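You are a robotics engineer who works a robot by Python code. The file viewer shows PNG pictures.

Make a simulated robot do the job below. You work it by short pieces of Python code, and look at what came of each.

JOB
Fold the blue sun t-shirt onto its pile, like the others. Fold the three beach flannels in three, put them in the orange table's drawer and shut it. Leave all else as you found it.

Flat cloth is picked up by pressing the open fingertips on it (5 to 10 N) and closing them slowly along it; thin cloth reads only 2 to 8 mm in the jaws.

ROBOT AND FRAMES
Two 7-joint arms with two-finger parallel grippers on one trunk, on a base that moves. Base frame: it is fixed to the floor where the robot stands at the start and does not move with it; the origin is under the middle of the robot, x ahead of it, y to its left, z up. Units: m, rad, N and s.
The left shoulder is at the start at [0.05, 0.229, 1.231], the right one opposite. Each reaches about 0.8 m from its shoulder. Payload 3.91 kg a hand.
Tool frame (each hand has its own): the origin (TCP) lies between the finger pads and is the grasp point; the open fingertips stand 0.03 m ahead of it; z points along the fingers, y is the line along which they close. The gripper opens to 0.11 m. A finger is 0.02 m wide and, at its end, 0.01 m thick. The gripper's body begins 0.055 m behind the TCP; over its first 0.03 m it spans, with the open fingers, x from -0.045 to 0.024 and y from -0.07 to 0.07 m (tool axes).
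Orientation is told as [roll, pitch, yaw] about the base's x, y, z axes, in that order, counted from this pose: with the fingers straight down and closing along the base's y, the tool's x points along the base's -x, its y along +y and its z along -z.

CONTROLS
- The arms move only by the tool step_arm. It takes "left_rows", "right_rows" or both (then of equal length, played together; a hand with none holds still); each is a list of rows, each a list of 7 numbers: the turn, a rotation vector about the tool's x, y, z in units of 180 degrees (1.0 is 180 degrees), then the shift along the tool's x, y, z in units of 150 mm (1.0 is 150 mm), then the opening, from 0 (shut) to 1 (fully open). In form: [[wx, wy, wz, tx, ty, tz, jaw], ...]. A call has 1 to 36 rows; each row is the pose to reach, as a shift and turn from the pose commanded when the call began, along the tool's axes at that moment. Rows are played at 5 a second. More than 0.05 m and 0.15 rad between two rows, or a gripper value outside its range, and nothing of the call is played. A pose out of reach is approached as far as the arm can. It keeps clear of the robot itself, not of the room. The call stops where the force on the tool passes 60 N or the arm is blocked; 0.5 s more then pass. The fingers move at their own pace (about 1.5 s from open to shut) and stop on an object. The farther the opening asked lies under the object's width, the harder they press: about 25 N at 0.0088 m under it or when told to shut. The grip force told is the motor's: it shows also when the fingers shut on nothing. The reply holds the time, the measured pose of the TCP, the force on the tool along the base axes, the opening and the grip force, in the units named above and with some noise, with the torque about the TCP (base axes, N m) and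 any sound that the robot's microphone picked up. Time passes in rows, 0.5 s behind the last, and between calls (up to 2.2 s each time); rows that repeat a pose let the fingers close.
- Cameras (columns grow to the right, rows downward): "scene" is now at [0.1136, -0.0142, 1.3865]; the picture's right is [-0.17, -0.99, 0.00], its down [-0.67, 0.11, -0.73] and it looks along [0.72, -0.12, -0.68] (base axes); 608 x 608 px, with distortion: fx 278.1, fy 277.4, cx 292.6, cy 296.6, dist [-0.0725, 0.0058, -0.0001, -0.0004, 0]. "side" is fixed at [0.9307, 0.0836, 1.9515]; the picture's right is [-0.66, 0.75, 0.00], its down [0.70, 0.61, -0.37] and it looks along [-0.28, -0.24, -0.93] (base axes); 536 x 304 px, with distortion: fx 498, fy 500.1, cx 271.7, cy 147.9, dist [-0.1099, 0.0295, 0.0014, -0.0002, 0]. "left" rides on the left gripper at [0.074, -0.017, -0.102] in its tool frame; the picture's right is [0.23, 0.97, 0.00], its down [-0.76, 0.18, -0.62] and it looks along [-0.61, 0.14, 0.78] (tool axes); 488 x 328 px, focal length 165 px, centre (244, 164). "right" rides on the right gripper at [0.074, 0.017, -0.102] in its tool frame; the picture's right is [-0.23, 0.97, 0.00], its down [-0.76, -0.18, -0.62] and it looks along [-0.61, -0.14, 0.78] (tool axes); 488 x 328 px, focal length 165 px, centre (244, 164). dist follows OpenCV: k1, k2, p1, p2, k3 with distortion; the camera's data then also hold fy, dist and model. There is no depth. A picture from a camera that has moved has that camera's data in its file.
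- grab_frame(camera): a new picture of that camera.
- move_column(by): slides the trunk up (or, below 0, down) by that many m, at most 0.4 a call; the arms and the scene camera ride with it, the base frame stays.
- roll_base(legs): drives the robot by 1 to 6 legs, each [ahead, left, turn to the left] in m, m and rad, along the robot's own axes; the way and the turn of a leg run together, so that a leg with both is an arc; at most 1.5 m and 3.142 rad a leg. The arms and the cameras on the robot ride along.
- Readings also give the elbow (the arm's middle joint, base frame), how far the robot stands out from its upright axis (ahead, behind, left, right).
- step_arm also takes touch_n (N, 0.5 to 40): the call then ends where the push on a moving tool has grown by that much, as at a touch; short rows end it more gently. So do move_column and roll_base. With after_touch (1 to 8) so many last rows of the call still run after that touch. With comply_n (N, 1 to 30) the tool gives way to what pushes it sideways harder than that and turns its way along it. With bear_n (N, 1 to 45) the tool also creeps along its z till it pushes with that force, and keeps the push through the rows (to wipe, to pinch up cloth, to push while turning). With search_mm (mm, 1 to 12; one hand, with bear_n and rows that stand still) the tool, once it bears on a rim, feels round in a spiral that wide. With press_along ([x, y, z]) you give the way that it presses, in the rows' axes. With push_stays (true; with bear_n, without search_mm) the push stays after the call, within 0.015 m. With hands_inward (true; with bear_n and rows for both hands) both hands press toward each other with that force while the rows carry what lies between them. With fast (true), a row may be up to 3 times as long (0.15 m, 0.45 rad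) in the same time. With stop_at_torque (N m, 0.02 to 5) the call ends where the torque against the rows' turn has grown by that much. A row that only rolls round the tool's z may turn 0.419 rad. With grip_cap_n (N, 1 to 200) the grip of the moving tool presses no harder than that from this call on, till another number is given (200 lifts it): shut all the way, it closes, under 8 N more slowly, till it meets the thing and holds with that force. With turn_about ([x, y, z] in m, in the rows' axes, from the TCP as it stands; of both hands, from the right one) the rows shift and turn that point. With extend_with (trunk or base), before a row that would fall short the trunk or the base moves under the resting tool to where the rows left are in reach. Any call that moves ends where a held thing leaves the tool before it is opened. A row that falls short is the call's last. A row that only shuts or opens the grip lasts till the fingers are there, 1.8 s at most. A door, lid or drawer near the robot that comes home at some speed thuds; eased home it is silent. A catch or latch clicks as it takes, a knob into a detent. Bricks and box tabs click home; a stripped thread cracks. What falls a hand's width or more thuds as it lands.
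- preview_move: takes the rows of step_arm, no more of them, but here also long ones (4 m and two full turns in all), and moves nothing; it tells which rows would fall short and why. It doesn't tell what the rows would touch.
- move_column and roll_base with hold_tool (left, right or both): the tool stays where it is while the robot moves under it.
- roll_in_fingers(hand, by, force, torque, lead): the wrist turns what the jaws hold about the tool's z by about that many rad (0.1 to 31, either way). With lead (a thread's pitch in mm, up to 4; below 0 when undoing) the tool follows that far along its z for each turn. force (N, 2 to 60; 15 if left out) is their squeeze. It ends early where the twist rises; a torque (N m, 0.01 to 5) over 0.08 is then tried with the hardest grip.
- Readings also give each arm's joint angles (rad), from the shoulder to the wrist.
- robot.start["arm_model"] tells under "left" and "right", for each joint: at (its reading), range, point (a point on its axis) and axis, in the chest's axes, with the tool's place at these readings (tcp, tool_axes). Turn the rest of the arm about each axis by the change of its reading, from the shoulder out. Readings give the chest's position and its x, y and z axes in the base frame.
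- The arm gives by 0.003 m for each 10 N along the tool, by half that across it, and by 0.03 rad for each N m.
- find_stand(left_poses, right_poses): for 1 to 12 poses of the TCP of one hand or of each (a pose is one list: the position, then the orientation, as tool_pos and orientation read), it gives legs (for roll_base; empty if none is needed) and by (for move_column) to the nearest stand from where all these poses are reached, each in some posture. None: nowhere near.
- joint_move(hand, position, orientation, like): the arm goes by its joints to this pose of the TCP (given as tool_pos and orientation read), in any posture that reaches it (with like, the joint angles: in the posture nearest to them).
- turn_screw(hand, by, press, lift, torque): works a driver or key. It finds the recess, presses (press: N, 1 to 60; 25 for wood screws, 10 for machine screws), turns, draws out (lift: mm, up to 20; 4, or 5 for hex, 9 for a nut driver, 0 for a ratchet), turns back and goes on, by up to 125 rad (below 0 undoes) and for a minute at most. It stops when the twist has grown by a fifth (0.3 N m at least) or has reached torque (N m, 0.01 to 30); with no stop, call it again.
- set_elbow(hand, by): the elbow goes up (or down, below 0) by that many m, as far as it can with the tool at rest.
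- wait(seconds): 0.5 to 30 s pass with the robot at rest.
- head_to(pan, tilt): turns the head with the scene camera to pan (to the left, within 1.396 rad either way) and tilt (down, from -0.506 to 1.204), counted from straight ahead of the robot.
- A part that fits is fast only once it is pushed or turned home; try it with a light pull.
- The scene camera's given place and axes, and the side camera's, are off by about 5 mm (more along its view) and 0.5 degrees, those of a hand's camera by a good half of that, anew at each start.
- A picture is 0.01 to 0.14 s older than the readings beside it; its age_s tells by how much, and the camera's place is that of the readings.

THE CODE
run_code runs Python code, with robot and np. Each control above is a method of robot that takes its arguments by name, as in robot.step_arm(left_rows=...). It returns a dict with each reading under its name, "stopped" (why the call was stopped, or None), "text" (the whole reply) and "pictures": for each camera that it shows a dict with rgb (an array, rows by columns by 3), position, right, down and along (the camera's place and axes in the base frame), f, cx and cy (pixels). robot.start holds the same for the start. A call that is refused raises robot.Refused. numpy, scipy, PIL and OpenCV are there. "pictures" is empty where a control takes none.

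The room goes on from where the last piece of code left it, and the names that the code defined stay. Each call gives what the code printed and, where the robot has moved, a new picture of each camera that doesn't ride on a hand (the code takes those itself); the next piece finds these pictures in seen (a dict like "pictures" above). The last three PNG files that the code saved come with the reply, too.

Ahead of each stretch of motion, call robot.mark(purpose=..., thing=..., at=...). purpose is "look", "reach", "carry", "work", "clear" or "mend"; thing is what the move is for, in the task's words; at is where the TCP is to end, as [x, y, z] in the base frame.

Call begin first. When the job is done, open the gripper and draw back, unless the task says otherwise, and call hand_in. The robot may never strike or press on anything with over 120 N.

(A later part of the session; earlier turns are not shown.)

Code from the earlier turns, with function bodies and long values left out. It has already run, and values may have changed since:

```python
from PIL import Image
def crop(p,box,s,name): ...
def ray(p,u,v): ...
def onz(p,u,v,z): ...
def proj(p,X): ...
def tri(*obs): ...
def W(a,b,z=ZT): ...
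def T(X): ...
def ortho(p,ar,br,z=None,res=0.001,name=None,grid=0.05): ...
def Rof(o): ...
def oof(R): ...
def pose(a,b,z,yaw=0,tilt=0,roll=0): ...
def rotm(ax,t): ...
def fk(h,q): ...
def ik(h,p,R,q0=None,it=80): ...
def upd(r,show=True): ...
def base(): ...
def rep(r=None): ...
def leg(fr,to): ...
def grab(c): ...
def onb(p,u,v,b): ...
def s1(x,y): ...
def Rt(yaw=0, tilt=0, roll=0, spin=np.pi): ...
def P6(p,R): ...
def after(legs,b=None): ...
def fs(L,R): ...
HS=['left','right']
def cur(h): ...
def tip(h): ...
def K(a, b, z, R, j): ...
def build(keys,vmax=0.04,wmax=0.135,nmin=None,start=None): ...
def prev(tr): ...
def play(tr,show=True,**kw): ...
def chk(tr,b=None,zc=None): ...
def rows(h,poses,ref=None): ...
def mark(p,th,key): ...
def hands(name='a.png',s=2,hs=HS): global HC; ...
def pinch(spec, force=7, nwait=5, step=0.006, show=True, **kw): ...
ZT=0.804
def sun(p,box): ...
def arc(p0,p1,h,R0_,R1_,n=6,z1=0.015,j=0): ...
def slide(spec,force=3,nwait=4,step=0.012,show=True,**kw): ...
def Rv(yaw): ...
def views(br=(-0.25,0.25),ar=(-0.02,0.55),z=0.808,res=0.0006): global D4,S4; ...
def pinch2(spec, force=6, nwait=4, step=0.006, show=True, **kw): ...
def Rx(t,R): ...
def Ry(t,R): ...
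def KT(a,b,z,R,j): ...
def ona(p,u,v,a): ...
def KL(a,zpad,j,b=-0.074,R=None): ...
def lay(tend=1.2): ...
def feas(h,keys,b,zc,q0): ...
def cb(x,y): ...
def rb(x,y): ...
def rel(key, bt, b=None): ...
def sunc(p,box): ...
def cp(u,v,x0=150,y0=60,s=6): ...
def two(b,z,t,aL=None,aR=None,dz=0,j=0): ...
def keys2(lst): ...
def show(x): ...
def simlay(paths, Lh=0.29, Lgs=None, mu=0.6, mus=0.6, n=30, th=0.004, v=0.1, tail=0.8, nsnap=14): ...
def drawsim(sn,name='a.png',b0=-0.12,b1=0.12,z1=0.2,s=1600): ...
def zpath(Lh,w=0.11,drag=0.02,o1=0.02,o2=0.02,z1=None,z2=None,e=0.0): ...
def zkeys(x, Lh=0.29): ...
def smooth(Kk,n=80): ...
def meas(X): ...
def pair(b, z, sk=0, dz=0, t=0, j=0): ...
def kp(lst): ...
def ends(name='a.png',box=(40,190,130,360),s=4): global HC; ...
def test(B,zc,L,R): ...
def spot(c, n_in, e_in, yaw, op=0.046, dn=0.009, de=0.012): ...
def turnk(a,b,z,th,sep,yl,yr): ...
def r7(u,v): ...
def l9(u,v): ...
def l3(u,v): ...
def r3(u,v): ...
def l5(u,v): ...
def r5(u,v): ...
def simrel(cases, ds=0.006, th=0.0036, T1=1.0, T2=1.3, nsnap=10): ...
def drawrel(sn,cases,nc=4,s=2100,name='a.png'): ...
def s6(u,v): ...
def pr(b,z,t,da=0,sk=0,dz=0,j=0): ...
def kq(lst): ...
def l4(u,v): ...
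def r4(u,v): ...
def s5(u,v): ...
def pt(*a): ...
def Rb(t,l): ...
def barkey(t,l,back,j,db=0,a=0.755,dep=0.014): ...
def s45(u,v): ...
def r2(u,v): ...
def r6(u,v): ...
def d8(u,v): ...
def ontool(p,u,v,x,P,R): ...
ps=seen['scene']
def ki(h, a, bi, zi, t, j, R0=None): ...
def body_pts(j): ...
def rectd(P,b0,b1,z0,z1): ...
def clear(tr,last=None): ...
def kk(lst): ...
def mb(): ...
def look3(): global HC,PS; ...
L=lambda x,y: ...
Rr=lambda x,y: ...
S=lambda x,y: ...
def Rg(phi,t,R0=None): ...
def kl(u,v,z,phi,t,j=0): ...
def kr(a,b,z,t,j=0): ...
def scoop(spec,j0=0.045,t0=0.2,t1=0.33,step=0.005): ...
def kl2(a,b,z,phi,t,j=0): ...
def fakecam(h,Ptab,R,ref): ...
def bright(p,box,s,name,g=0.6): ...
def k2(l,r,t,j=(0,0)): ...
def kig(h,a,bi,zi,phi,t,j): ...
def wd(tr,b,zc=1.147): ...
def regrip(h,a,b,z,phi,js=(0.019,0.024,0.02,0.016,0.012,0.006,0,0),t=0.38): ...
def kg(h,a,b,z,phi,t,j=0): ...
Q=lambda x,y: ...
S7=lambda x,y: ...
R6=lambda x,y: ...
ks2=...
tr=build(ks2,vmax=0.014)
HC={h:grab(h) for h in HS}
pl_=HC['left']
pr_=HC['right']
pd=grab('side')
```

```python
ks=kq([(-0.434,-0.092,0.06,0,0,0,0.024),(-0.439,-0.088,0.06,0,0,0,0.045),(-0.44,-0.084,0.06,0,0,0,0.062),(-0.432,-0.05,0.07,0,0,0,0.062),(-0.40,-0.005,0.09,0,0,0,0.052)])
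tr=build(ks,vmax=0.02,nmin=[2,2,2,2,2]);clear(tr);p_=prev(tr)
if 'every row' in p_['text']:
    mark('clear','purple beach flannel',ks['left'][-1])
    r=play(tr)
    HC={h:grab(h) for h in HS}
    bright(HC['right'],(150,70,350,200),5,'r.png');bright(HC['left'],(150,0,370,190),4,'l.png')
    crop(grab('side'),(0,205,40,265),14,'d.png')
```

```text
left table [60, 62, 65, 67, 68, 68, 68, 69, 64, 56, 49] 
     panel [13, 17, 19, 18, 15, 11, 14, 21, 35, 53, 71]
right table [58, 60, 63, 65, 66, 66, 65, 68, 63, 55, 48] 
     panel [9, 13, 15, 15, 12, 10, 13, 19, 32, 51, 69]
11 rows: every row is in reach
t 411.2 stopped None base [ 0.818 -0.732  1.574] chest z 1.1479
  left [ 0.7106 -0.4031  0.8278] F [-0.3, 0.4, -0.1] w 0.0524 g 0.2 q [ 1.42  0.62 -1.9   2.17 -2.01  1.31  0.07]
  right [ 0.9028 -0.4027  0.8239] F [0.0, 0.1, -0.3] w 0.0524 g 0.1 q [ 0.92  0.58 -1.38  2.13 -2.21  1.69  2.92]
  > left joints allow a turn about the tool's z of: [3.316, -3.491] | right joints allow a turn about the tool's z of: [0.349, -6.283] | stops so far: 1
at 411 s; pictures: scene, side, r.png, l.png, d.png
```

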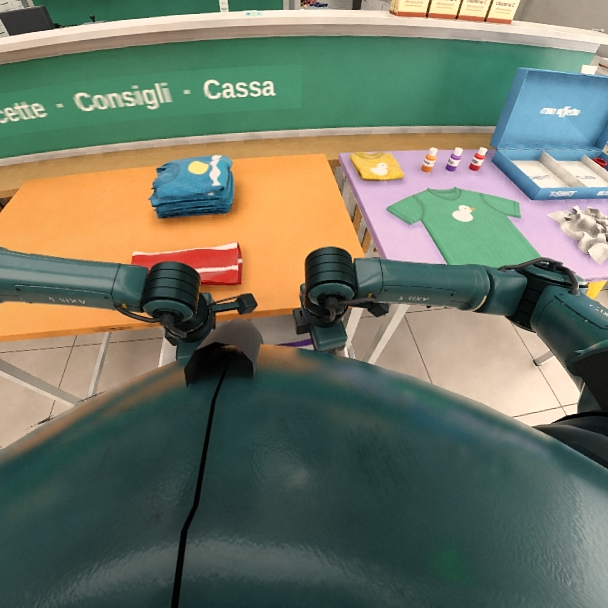

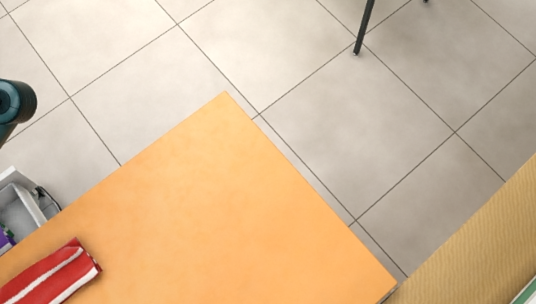

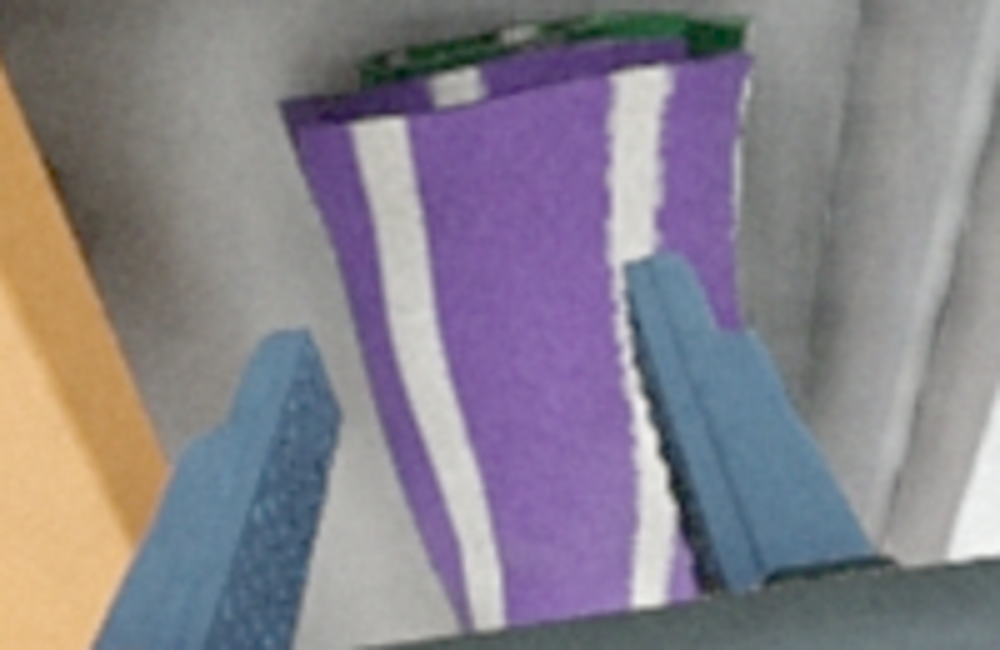

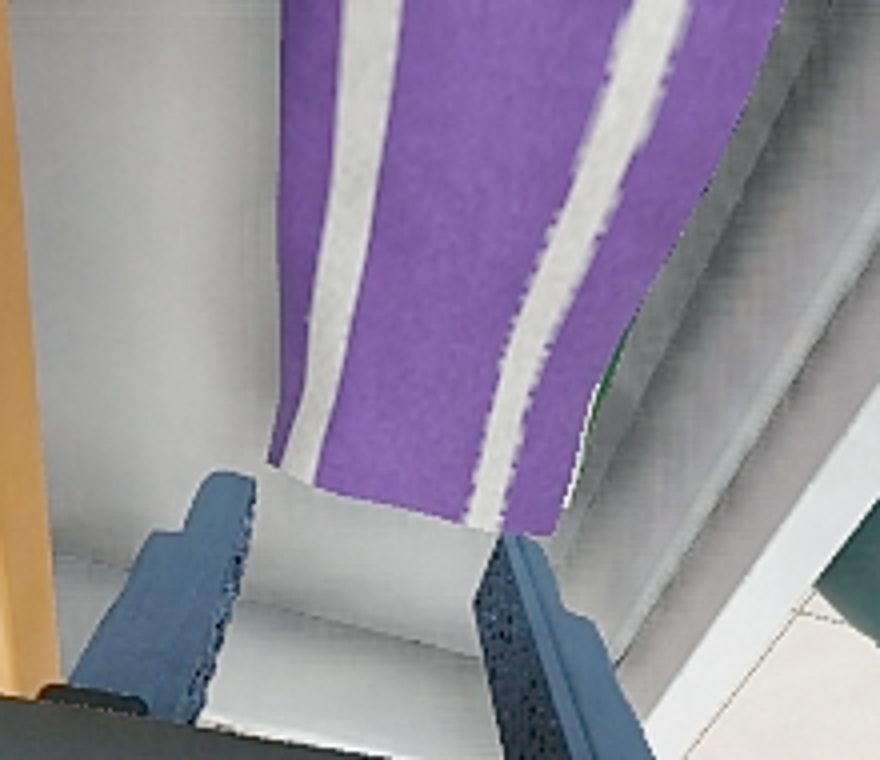

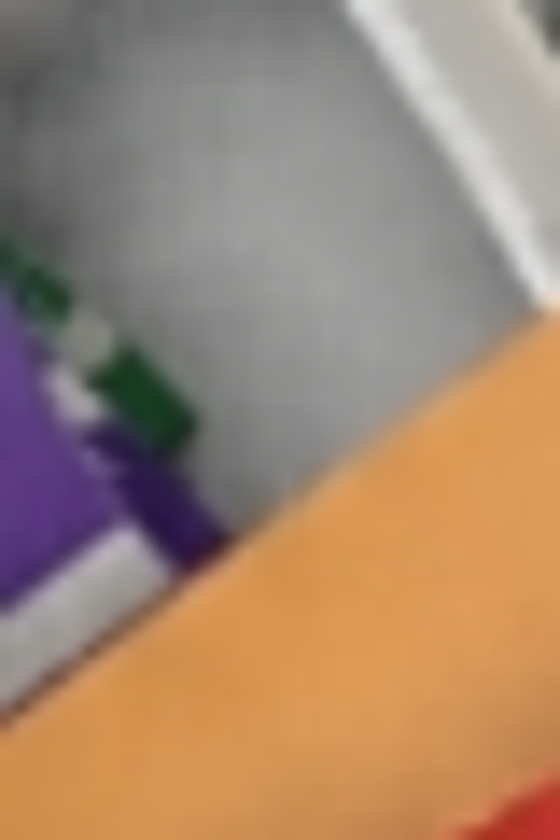

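```python
pd=grab('side')
print('stripe2 left',pt((pd,132/14,205+528/14),(HC['left'],150+316/4,484/4)),pt((pd,172/14,205+575/14),(HC['left'],150+283/4,470/4)))
print('stripe2 right',pt((pr_,140+212/5,70+292/5),(HC['right'],150+405/5,70+118/5)))
i1=ortho(HC['left'],(0.64,0.84),(-0.52,-0.30),z=0.693,res=0.0005,grid=0.02)
i2=ortho(HC['right'],(0.78,0.98),(-0.52,-0.30),z=0.690,res=0.0005,grid=0.02)
im=np.vstack([i2,i1]).astype(float)/255;Image.fromarray((im**0.65*255).astype(np.uint8)).save('o.png')
ortho(pd,(0.47,0.70),(-0.30,-0.08),z=ZT+0.012,res=0.0004,grid=0.02,name='d.png');
ortho(ps,(0.47,0.80),(-0.30,-0.08),z=ZT+0.012,res=0.0004,grid=0.02,name='s.png');
```

```text
stripe2 left (array([ 0.6768, -0.3777,  0.6987]), array([0.0033, 0.0033])) (array([ 0.6768, -0.3653,  0.6961]), array([0.0047, 0.0047]))
stripe2 right (array([ 0.9163, -0.3743,  0.691 ]), array([0.0001, 0.0001]))
at 411 s; pictures: o.png, d.png, s.png
```

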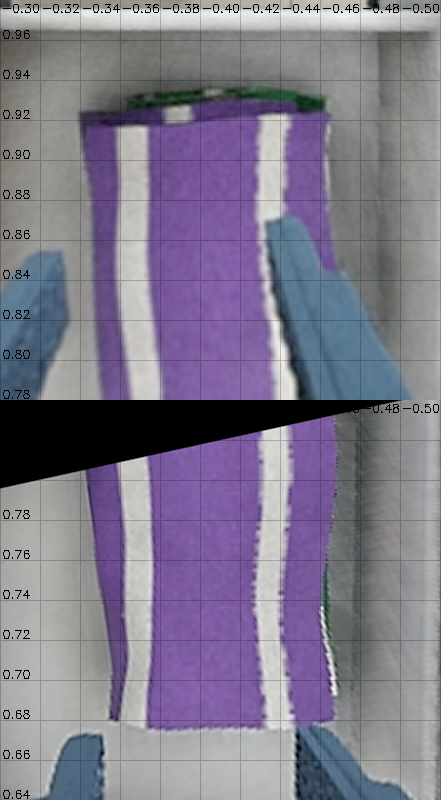

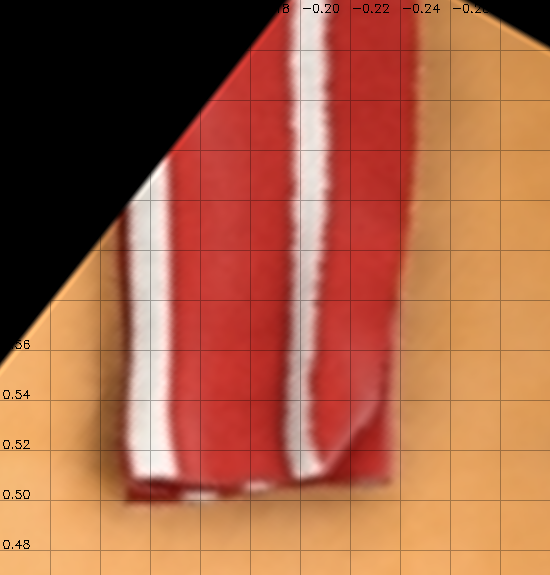

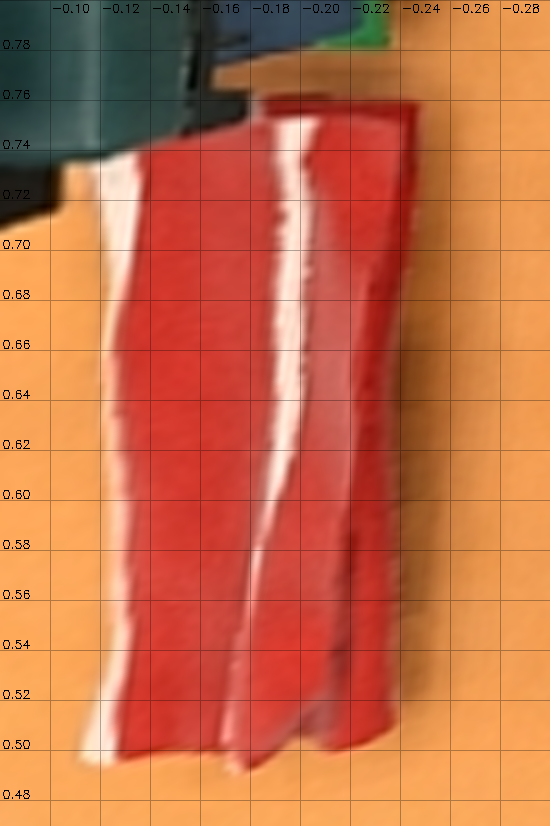

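```python
J=(0.05,0.05)
ks=kk([((0.695,-0.385,0.05),(0.89,-0.385,0.05),0.12,J),((0.60,-0.305,0.075),(0.805,-0.31,0.075),0.16,J),((0.537,-0.243,0.06),(0.745,-0.25,0.055),(0.2,0.2),(0.048,0.048))])
tr=build(ks,vmax=0.032);chk(tr);clear(tr);p_=prev(tr)
if 'every row' in p_['text']:
    mark('reach','red beach flannel',ks['left'][-1])
    r=play(tr)
    ends('e.png',box=(40,200,130,350),s=4)
    i1=ortho(HC['left'],(0.46,0.64),(-0.32,-0.08),z=ZT+0.012,res=0.0004,grid=0.02)
    i2=ortho(HC['right'],(0.64,0.82),(-0.32,-0.08),z=ZT+0.010,res=0.0004,grid=0.02)
    Image.fromarray(np.vstack([i2,i1])).save('o.png')
```

```text
left err 0.0 at 0 wrist dist 0.301 0.406 
  qmin [ 1.49  0.66 -1.86  1.82 -1.94  1.21 -0.71] qmax [ 1.62  1.   -1.81  2.24 -1.77  1.37  0.05]
right err 0.0 at 8 wrist dist 0.32 0.498 
  qmin [ 0.97  0.   -1.34  1.37 -2.19  1.65  2.74] qmax [ 1.19  0.55 -1.29  2.17 -2.1   1.82  2.96]
left table [54, 64, 67, 72, 77, 73, 66, 61, 52] 
     panel [91, 112, 129, 150, 172, 191, 208, 225, 239]
right table [51, 60, 63, 68, 73, 71, 62, 54, 43] 
     panel [88, 109, 126, 145, 166, 184, 200, 215, 227]
9 rows: every row is in reach
t 413.5 stopped None base [ 0.818 -0.732  1.574] chest z 1.1482
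  left [ 0.5364 -0.2496  0.8925] F [-0.2, 0.2, 0.2] w 0.0493 g 0.0 q [ 1.58  1.   -1.8   1.81 -1.78  1.22 -0.71]
  right [ 0.7454 -0.2553  0.8851] F [0.1, 0.1, -0.3] w 0.0493 g 0.1 q [ 1.19  0.   -1.33  1.36 -2.19  1.65  2.73]
  > left joints allow a turn about the tool's z of: [2.269, -3.665] | right joints allow a turn about the tool's z of: [0.524, -5.76] | stops so far: 1
at 414 s; pictures: scene, side, e.png, o.png
```

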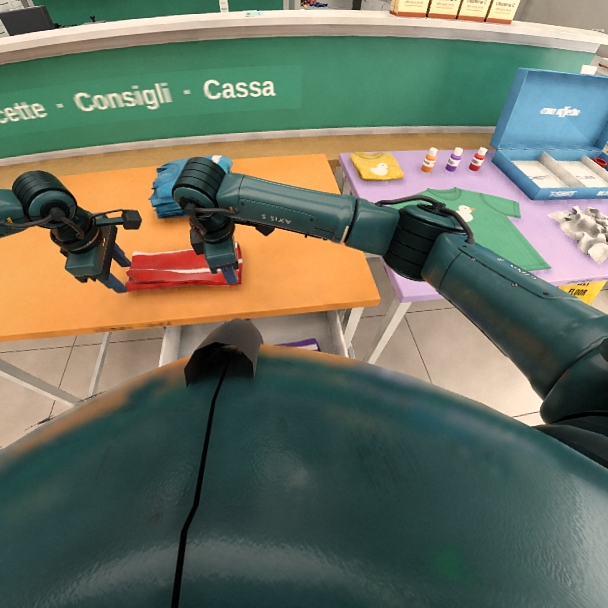

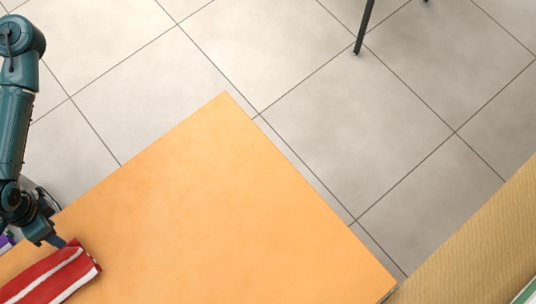

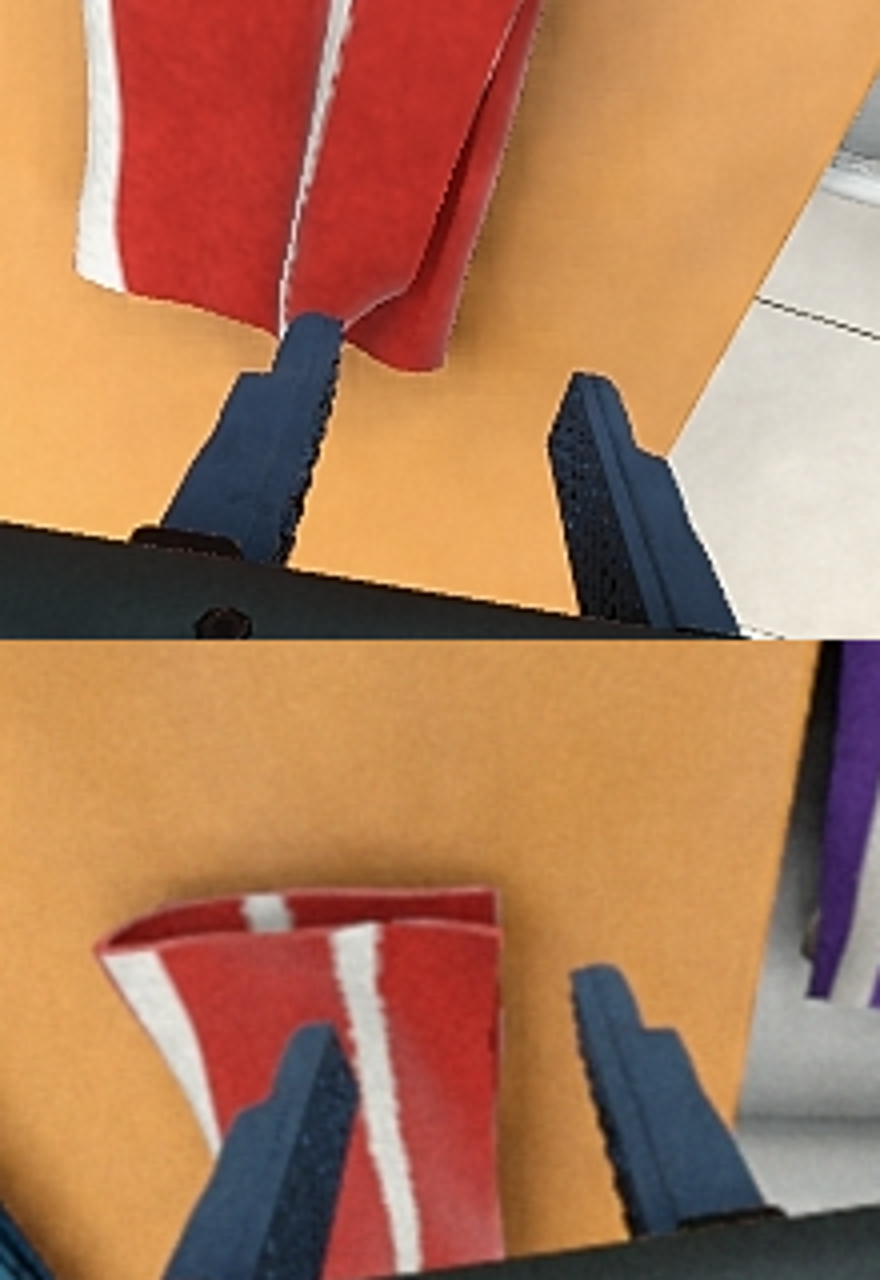

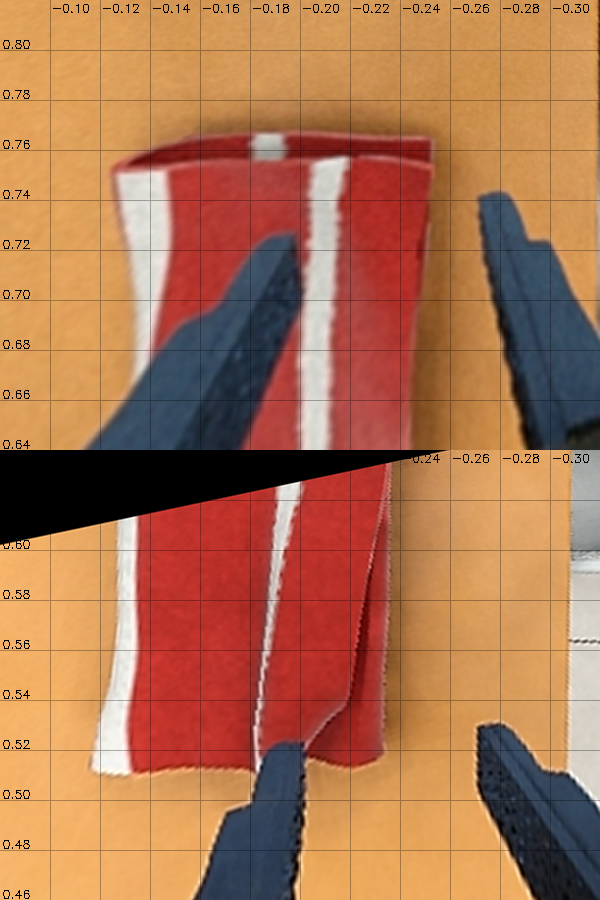

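```python
PS=grab('scene');pd=grab('side')
crop(PS,(112,235,250,300),7,'s.png');crop(pd,(45,225,115,290),12,'d.png');bright(HC['left'],(140,60,270,150),8,'l.png',0.8)
```

```text
at 414 s; pictures: s.png, d.png, l.png
```

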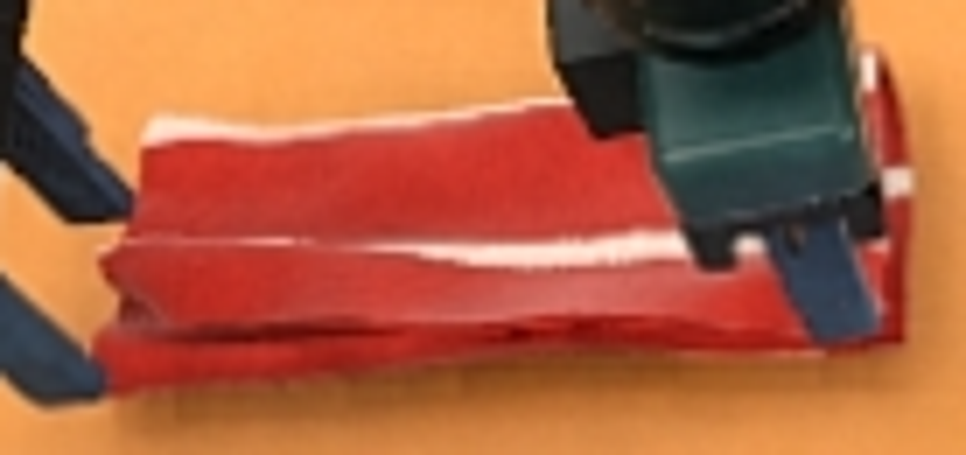

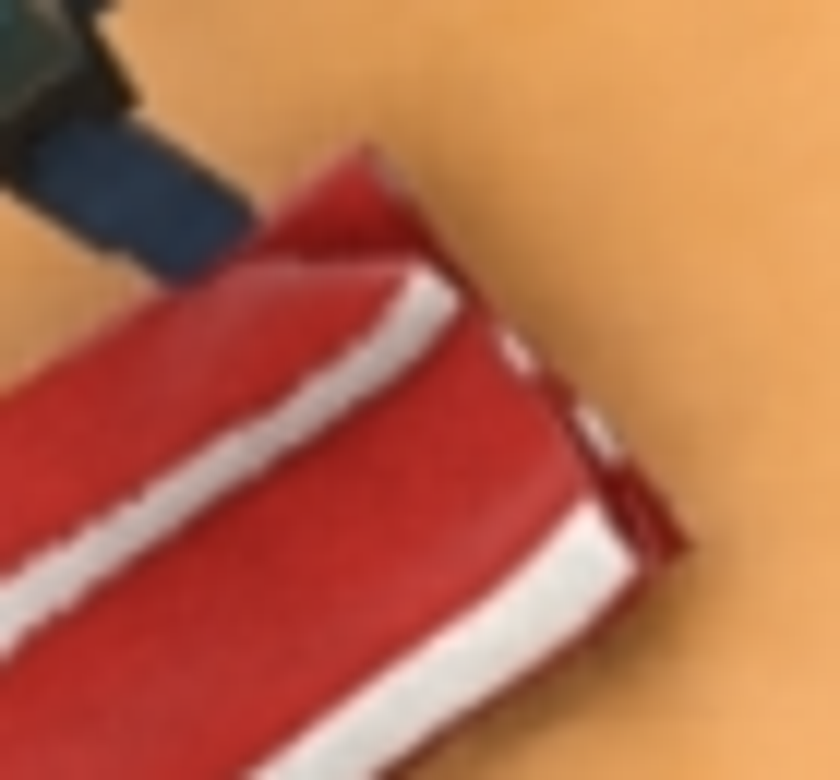

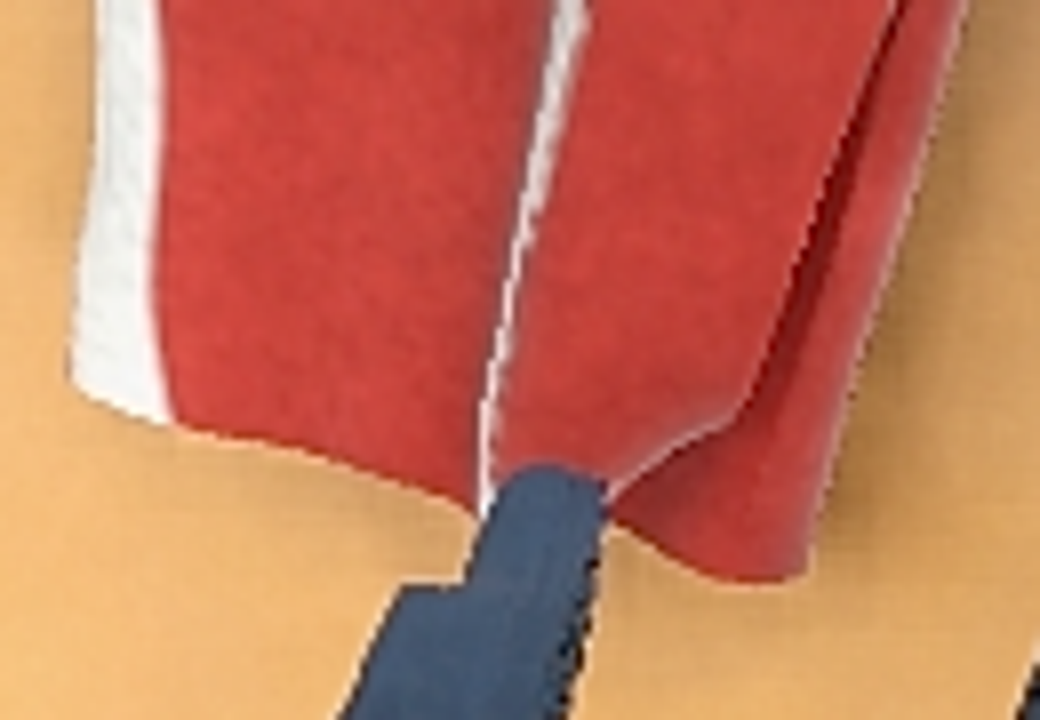

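```python
SP={'left':(0.552,-0.199,0.0108,0.0),'right':(0.728,-0.216,0.0095,0.04)}
j0,t0=0.047,0.195
down={h:[kig(h,a,b,0.036,ph,t0,j0),kig(h,a,b,z,ph,t0,j0)] for h,(a,b,z,ph) in SP.items()}
tr=build(down,vmax=[0.02,0.009]);sc=scoop(SP,j0=j0,t0=t0,t1=0.38);al={h:tr[h]+sc[h] for h in tr};chk(al);p_=prev(al)
if 'every row' in p_['text']:
    mark('reach','red beach flannel',down['left'][-1])
    r=play(tr)
    ends('e.png',box=(70,200,150,330),s=5)
    crop(grab('side'),(45,225,115,290),10,'d.png')
```

```text
left err 0.0002 at 6 wrist dist 0.418 0.437 
  qmin [ 1.45  0.89 -1.84  1.68 -2.06  1.   -0.71] qmax [ 1.54  0.94 -1.81  1.77 -1.79  1.19 -0.55]
right err 0.0002 at 7 wrist dist 0.51 0.526 
  qmin [ 1.12 -0.07 -1.44  1.2  -2.41  1.47  2.74] qmax [ 1.17 -0.03 -1.34  1.3  -2.21  1.62  2.85]
15 rows: every row is in reach
t 415.0 stopped None base [ 0.818 -0.732  1.574] chest z 1.1478
  left [ 0.5529 -0.2272  0.8389] F [-0.3, 0.3, 1.4] w 0.0462 g 0.3 q [ 1.5   0.88 -1.86  1.67 -1.82  1.1  -0.7 ]
  right [ 0.7294 -0.2457  0.8338] F [-0.3, 0.1, 1.0] w 0.0462 g 0.0 q [ 1.12 -0.07 -1.37  1.2  -2.25  1.53  2.74]
  > left joints allow a turn about the tool's z of: [2.269, -3.665] | right joints allow a turn about the tool's z of: [0.524, -5.76] | stops so far: 1
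at 415 s; pictures: scene, side, e.png, d.png
```

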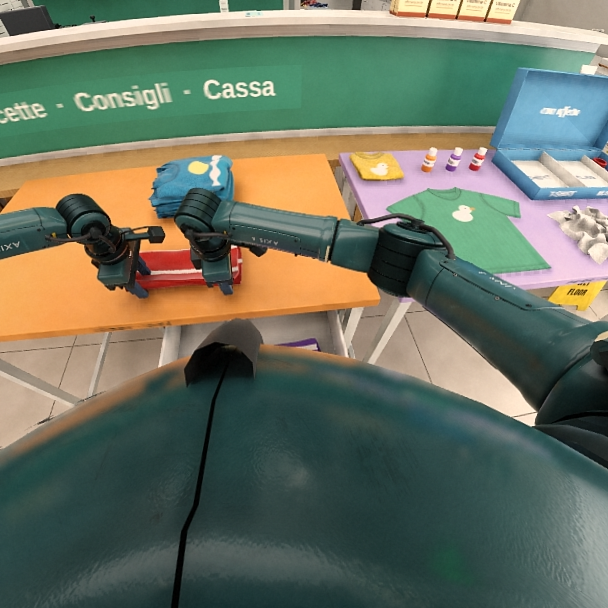

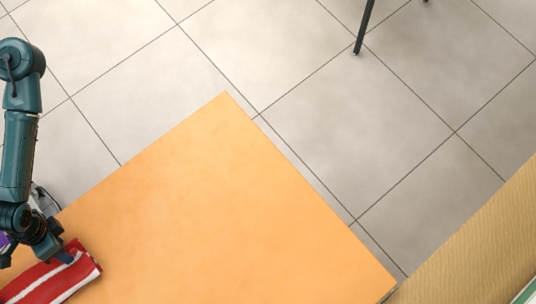

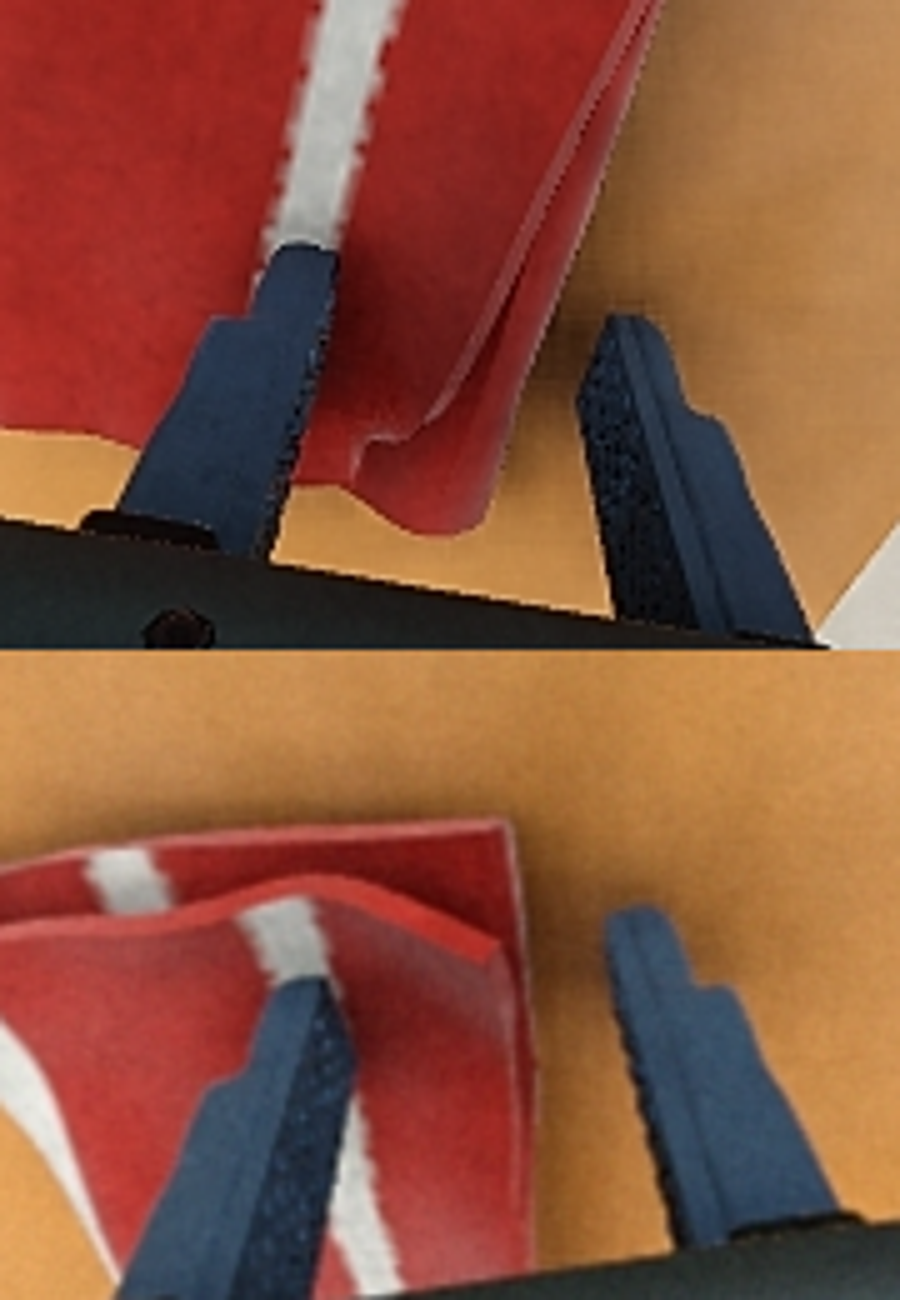

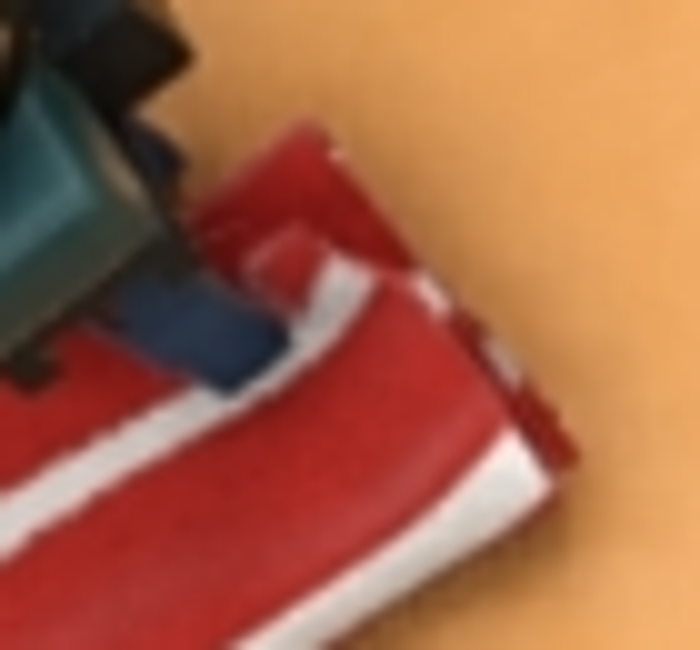

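```python
sc=scoop(SP,j0=0.0465,t0=t0,t1=0.38)
robot.mark(purpose='reach',thing='red beach flannel',at=[float(x) for x in sc['left'][-1][0]])
r=play(sc)
ends('e.png',box=(70,200,150,330),s=5)
crop(grab('side'),(45,225,115,290),10,'d.png')
```

```text
t 422.4 stopped None base [ 0.818 -0.732  1.574] chest z 1.1479
  left [ 0.5521 -0.215   0.8422] F [1.5, 0.2, 3.7] w 0.0078 g 23.5 q [ 1.48  0.93 -1.86  1.75 -2.04  0.98 -0.56]
  right [ 0.7282 -0.2329  0.8351] F [-1.2, -0.2, 2.8] w 0.0082 g 11.9 q [ 1.12 -0.03 -1.43  1.29 -2.41  1.46  2.83]
  > left joints allow a turn about the tool's z of: [2.618, -3.665] | right joints allow a turn about the tool's z of: [0.349, -6.109] | stops so far: 1
at 422 s; pictures: scene, side, e.png, d.png
```

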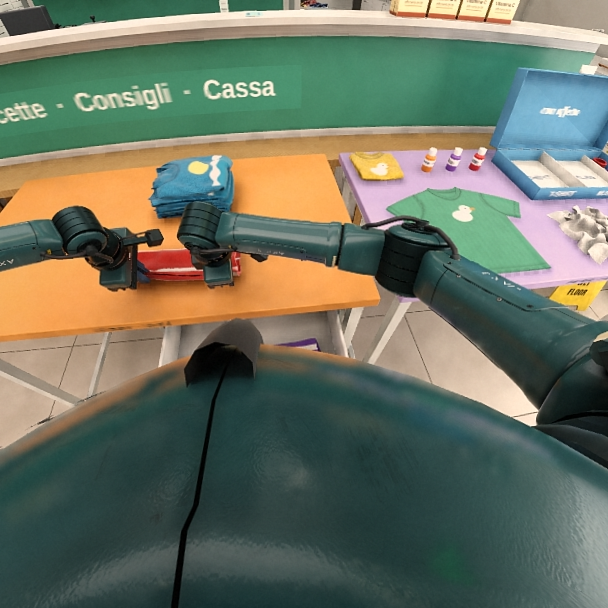

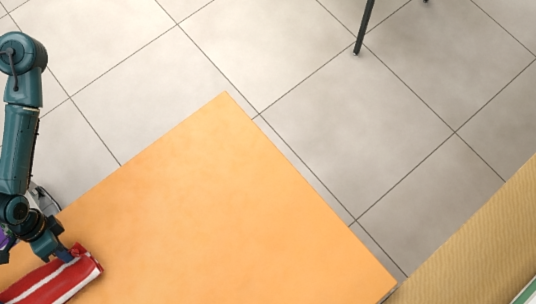

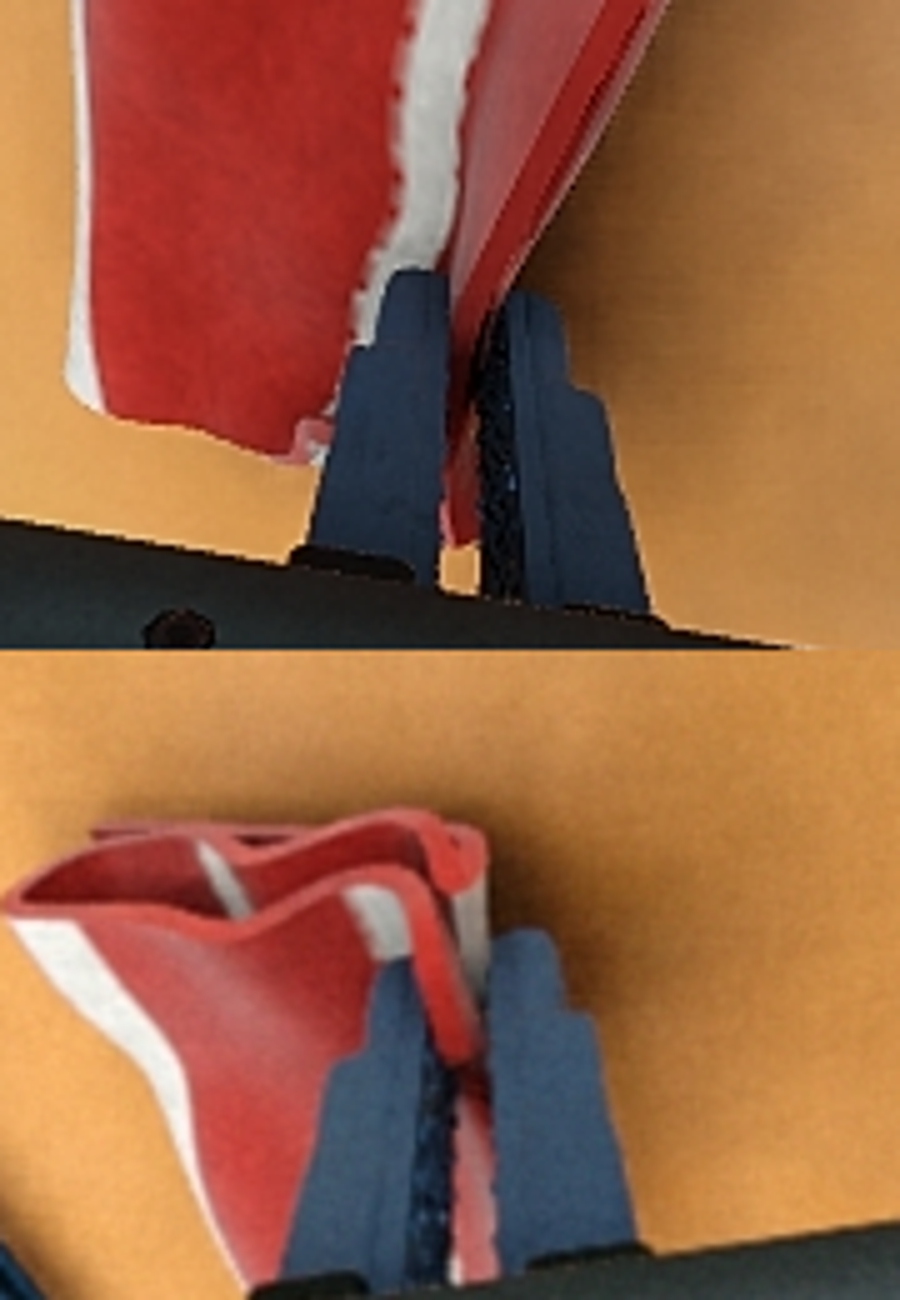

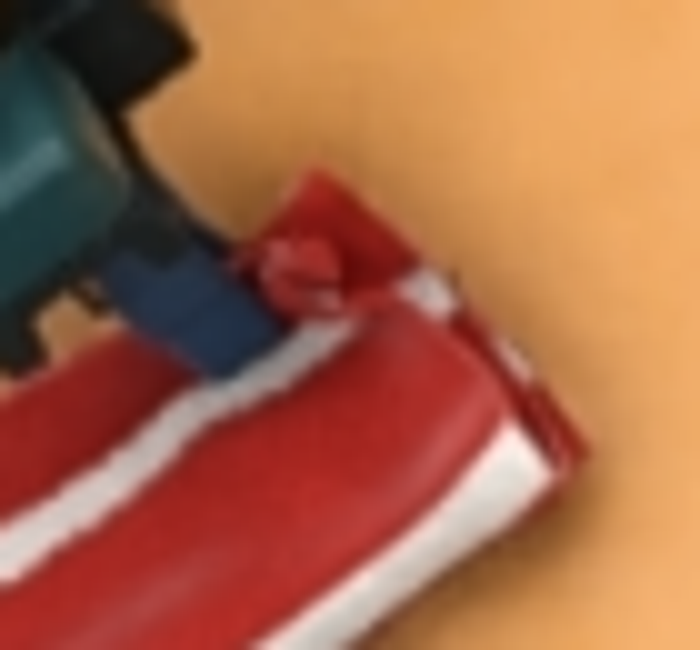

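```python
ks={'left':[kg('left',0.553,-0.2,0.05,0,0.4),kg('left',0.565,-0.21,0.105,0,0.43),kg('left',0.63,-0.255,0.128,0,0.43)],
    'right':[kg('right',0.7275,-0.212,0.05,0.06,0.4),kg('right',0.74,-0.216,0.105,0.09,0.43),kg('right',0.805,-0.255,0.128,0.11,0.43)]}
tr=build(ks,vmax=0.02);chk(tr);p_=prev(tr)
if 'every row' in p_['text']:
    mark('carry','red beach flannel',ks['left'][-1])
    r=play(tr)
    HC={h:grab(h) for h in HS};bright(HC['left'],(170,30,350,200),5,'l.png',0.7);bright(HC['right'],(170,70,320,200),6,'r.png',0.7)
    PS=grab('scene');crop(PS,(140,210,290,310),6,'s.png')
```

```text
left err 0.0002 at 0 wrist dist 0.339 0.417 
  qmin [ 1.5   0.89 -1.86  1.77 -2.03  1.   -0.57] qmax [ 1.69  0.98 -1.77  2.1  -1.95  1.3  -0.29]
right err 0.0002 at 6 wrist dist 0.408 0.51 
  qmin [ 1.14 -0.03 -1.42  1.3  -2.4   1.48  2.8 ] qmax [ 1.27  0.25 -1.29  1.81 -2.27  1.73  2.86]
11 rows: every row is in reach
t 425.7 stopped None base [ 0.818 -0.732  1.574] chest z 1.1469
  left [ 0.6306 -0.266   0.9555] F [0.0, 0.5, -0.1] w 0.0071 g 22.0 q [ 1.68  0.87 -1.77  2.08 -1.97  1.31 -0.29]
  right [ 0.8061 -0.2668  0.9532] F [-0.3, 0.5, -0.3] w 0.0075 g 10.3 q [ 1.26  0.25 -1.3   1.79 -2.25  1.72  2.86]
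  > left joints allow a turn about the tool's z of: [2.793, -3.84] | right joints allow a turn about the tool's z of: [0.524, -6.109] | stops so far: 1
at 427 s; pictures: scene, side, l.png, r.png, s.png
```

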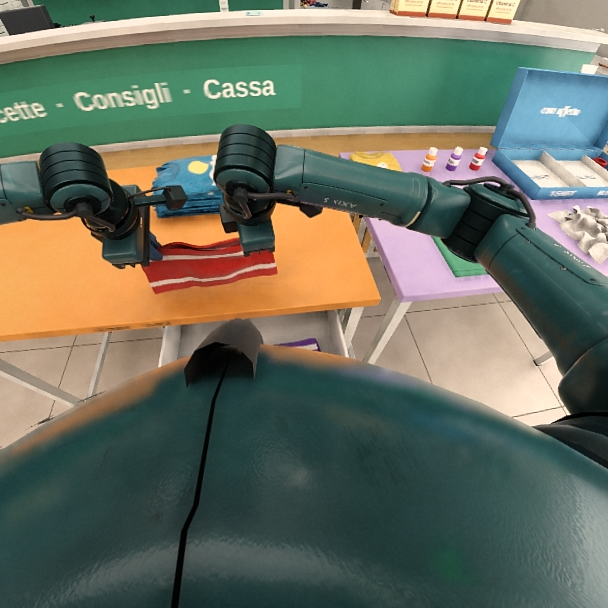

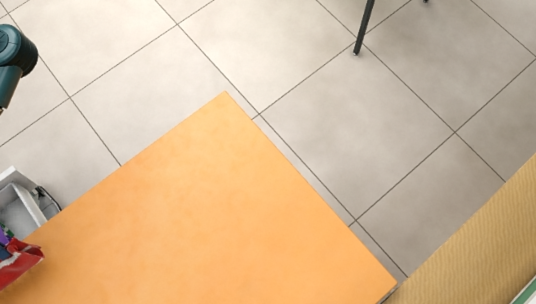

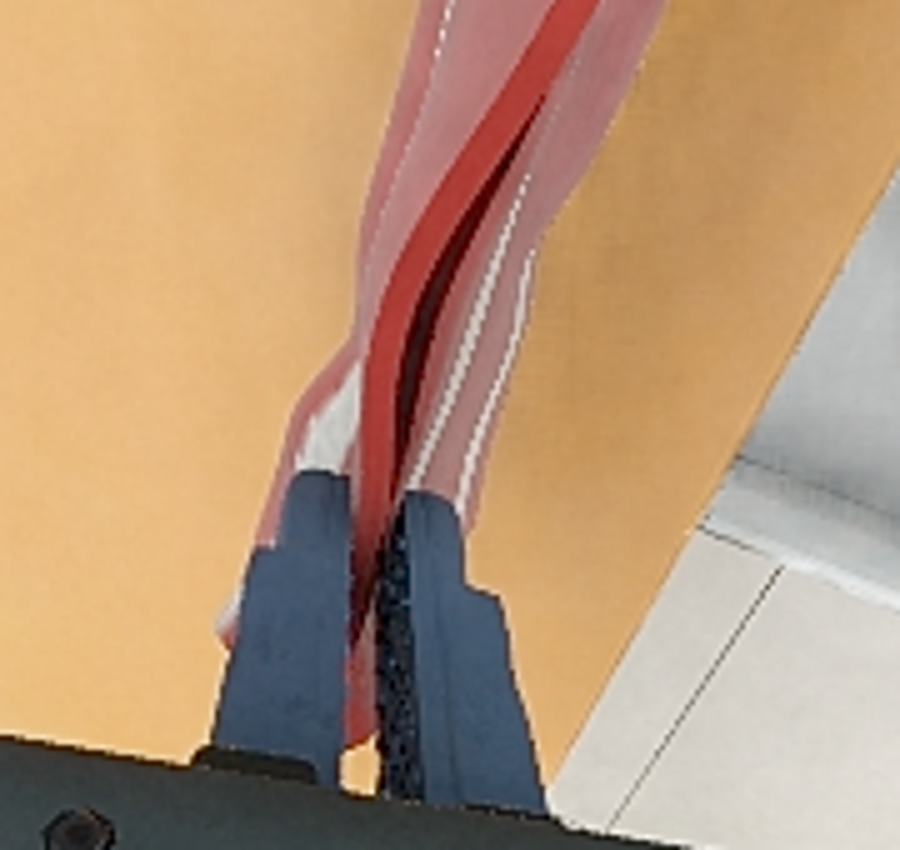

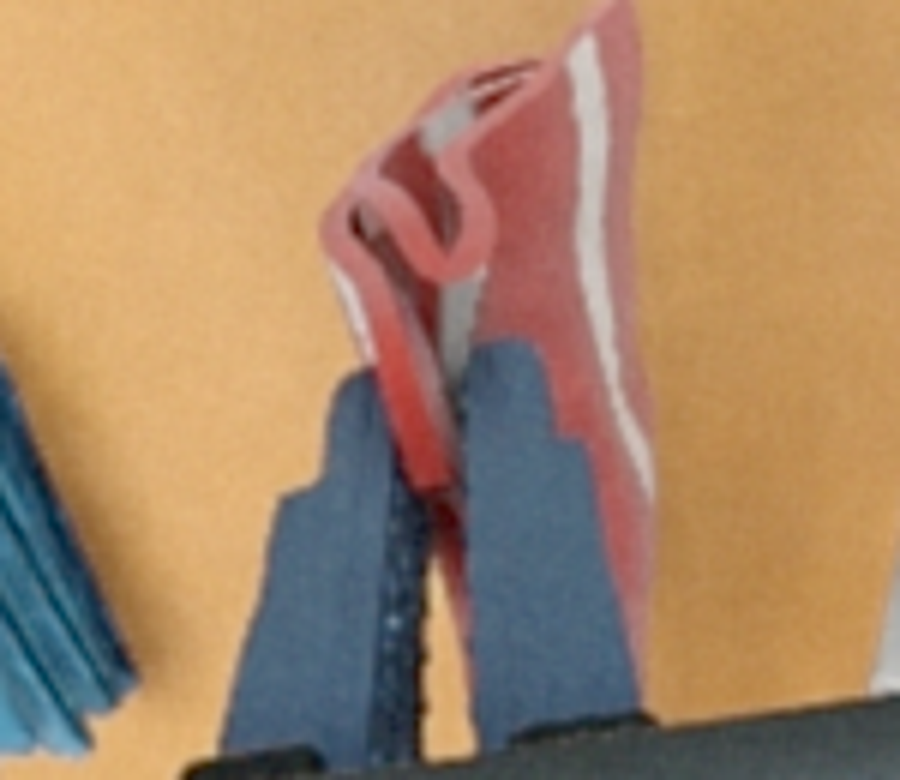

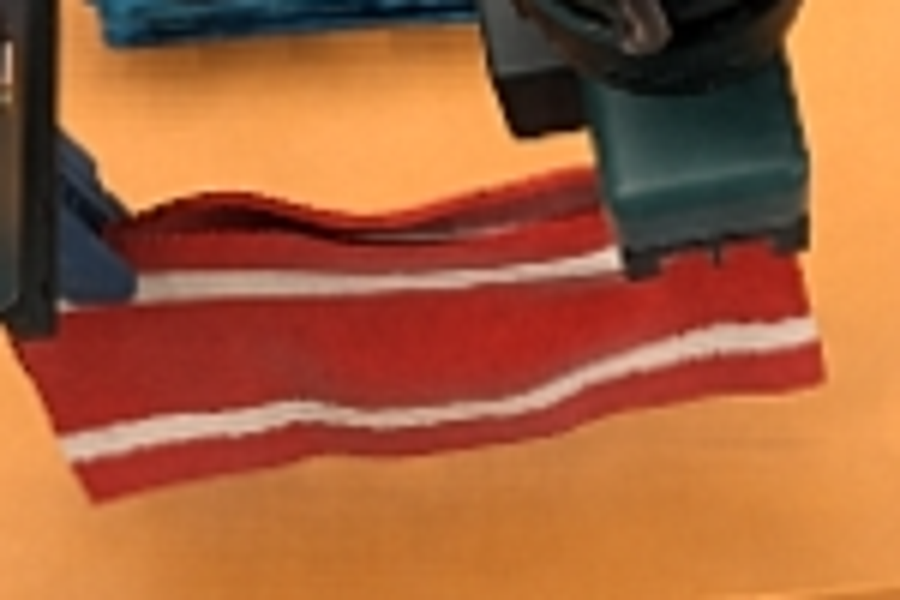

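```python
S6_=lambda x,y:(PS,140+x/6,210+y/6);R6=lambda x,y:(HC['right'],170+x/6,70+y/6)
print('A right corner',pt(R6(632,-8),S6_(825,380)),'stripe',pt(R6(585,38),S6_(815,328)))
print('A left',[onb(*S6_(93,503),b).round(3) for b in(-0.24,-0.255,-0.27)],'mid',[onb(*S6_(400,460),b).round(3) for b in(-0.24,-0.255,-0.27)])
pd=grab('side');crop(pd,(0,215,60,295),11,'d.png')
print(tip('left').round(3),tip('right').round(3))
AL,AR=0.713,0.889
ks=kq([(-0.335,0.122,0.41,-0.025,0,0,0),(-0.368,0.085,0.39,-0.003,0,0,0),(-0.362,0.035,0.43,0,0,0,0),(-0.347,0.003,0.45,0,0,0,0)])
tr=build(ks,vmax=[0.025,0.022,0.02,0.016]);st={h:tr[h][-1] for h in tr}
ks2=kq([(-0.372,-0.017,0.4,0,0,0,0),(-0.403,-0.045,0.3,0,0,0,0),(-0.425,-0.068,0.19,0,0,0,0),(-0.434,-0.082,0.12,0,0,0,0)])
t2=build(ks2,vmax=0.014,start=st);al={h:tr[h]+t2[h] for h in tr};clear(al,last=20);chk(al);p_=prev(al)
```

```text
A right corner (array([ 0.8419, -0.261 ,  0.8516]), array([0.0034, 0.0034])) stripe (array([ 0.8404, -0.2599,  0.876 ]), array([0.0042, 0.0042]))
A left [array([ 0.567, -0.24 ,  0.799]), array([ 0.577, -0.255,  0.818]), array([ 0.587, -0.27 ,  0.836])] mid [array([ 0.683, -0.24 ,  0.807]), array([ 0.688, -0.255,  0.825]), array([ 0.694, -0.27 ,  0.844])]
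[ 0.63  -0.254  0.928] [ 0.805 -0.254  0.926]
left table [118, 111, 98, 83, 66, 52, 41, 30, 20, 26, 34, 43, 53, 64, 74, 73, 72, 70, 69, 68] 
     panel [196, 177, 163, 153, 140, 125, 115, 107, 103, 95, 87, 77, 68, 58, 49, 42, 37, 32, 27, 23]
right table [114, 107, 94, 79, 63, 49, 38, 27, 18, 25, 33, 42, 52, 64, 72, 70, 68, 67, 66, 66] 
     panel [192, 173, 159, 150, 133, 118, 108, 100, 96, 88, 80, 70, 61, 51, 42, 36, 31, 27, 23, 18]
left err 0.0002 at 18 wrist dist 0.266 0.328 
  qmin [ 1.25  0.57 -2.04  2.14 -2.45  1.24 -0.19] qmax [ 1.68  0.85 -1.76  2.37 -1.99  1.47  0.29]
right err 0.0044 at 5 wrist dist 0.287 0.382 
  qmin [ 0.68  0.3  -1.44  1.92 -2.67  1.62  2.92] qmax [ 1.24  0.54 -1.21  2.3  -2.23  1.95  2.96]
24 rows: every row is in reach
at 427 s; pictures: scene, side, d.png
```

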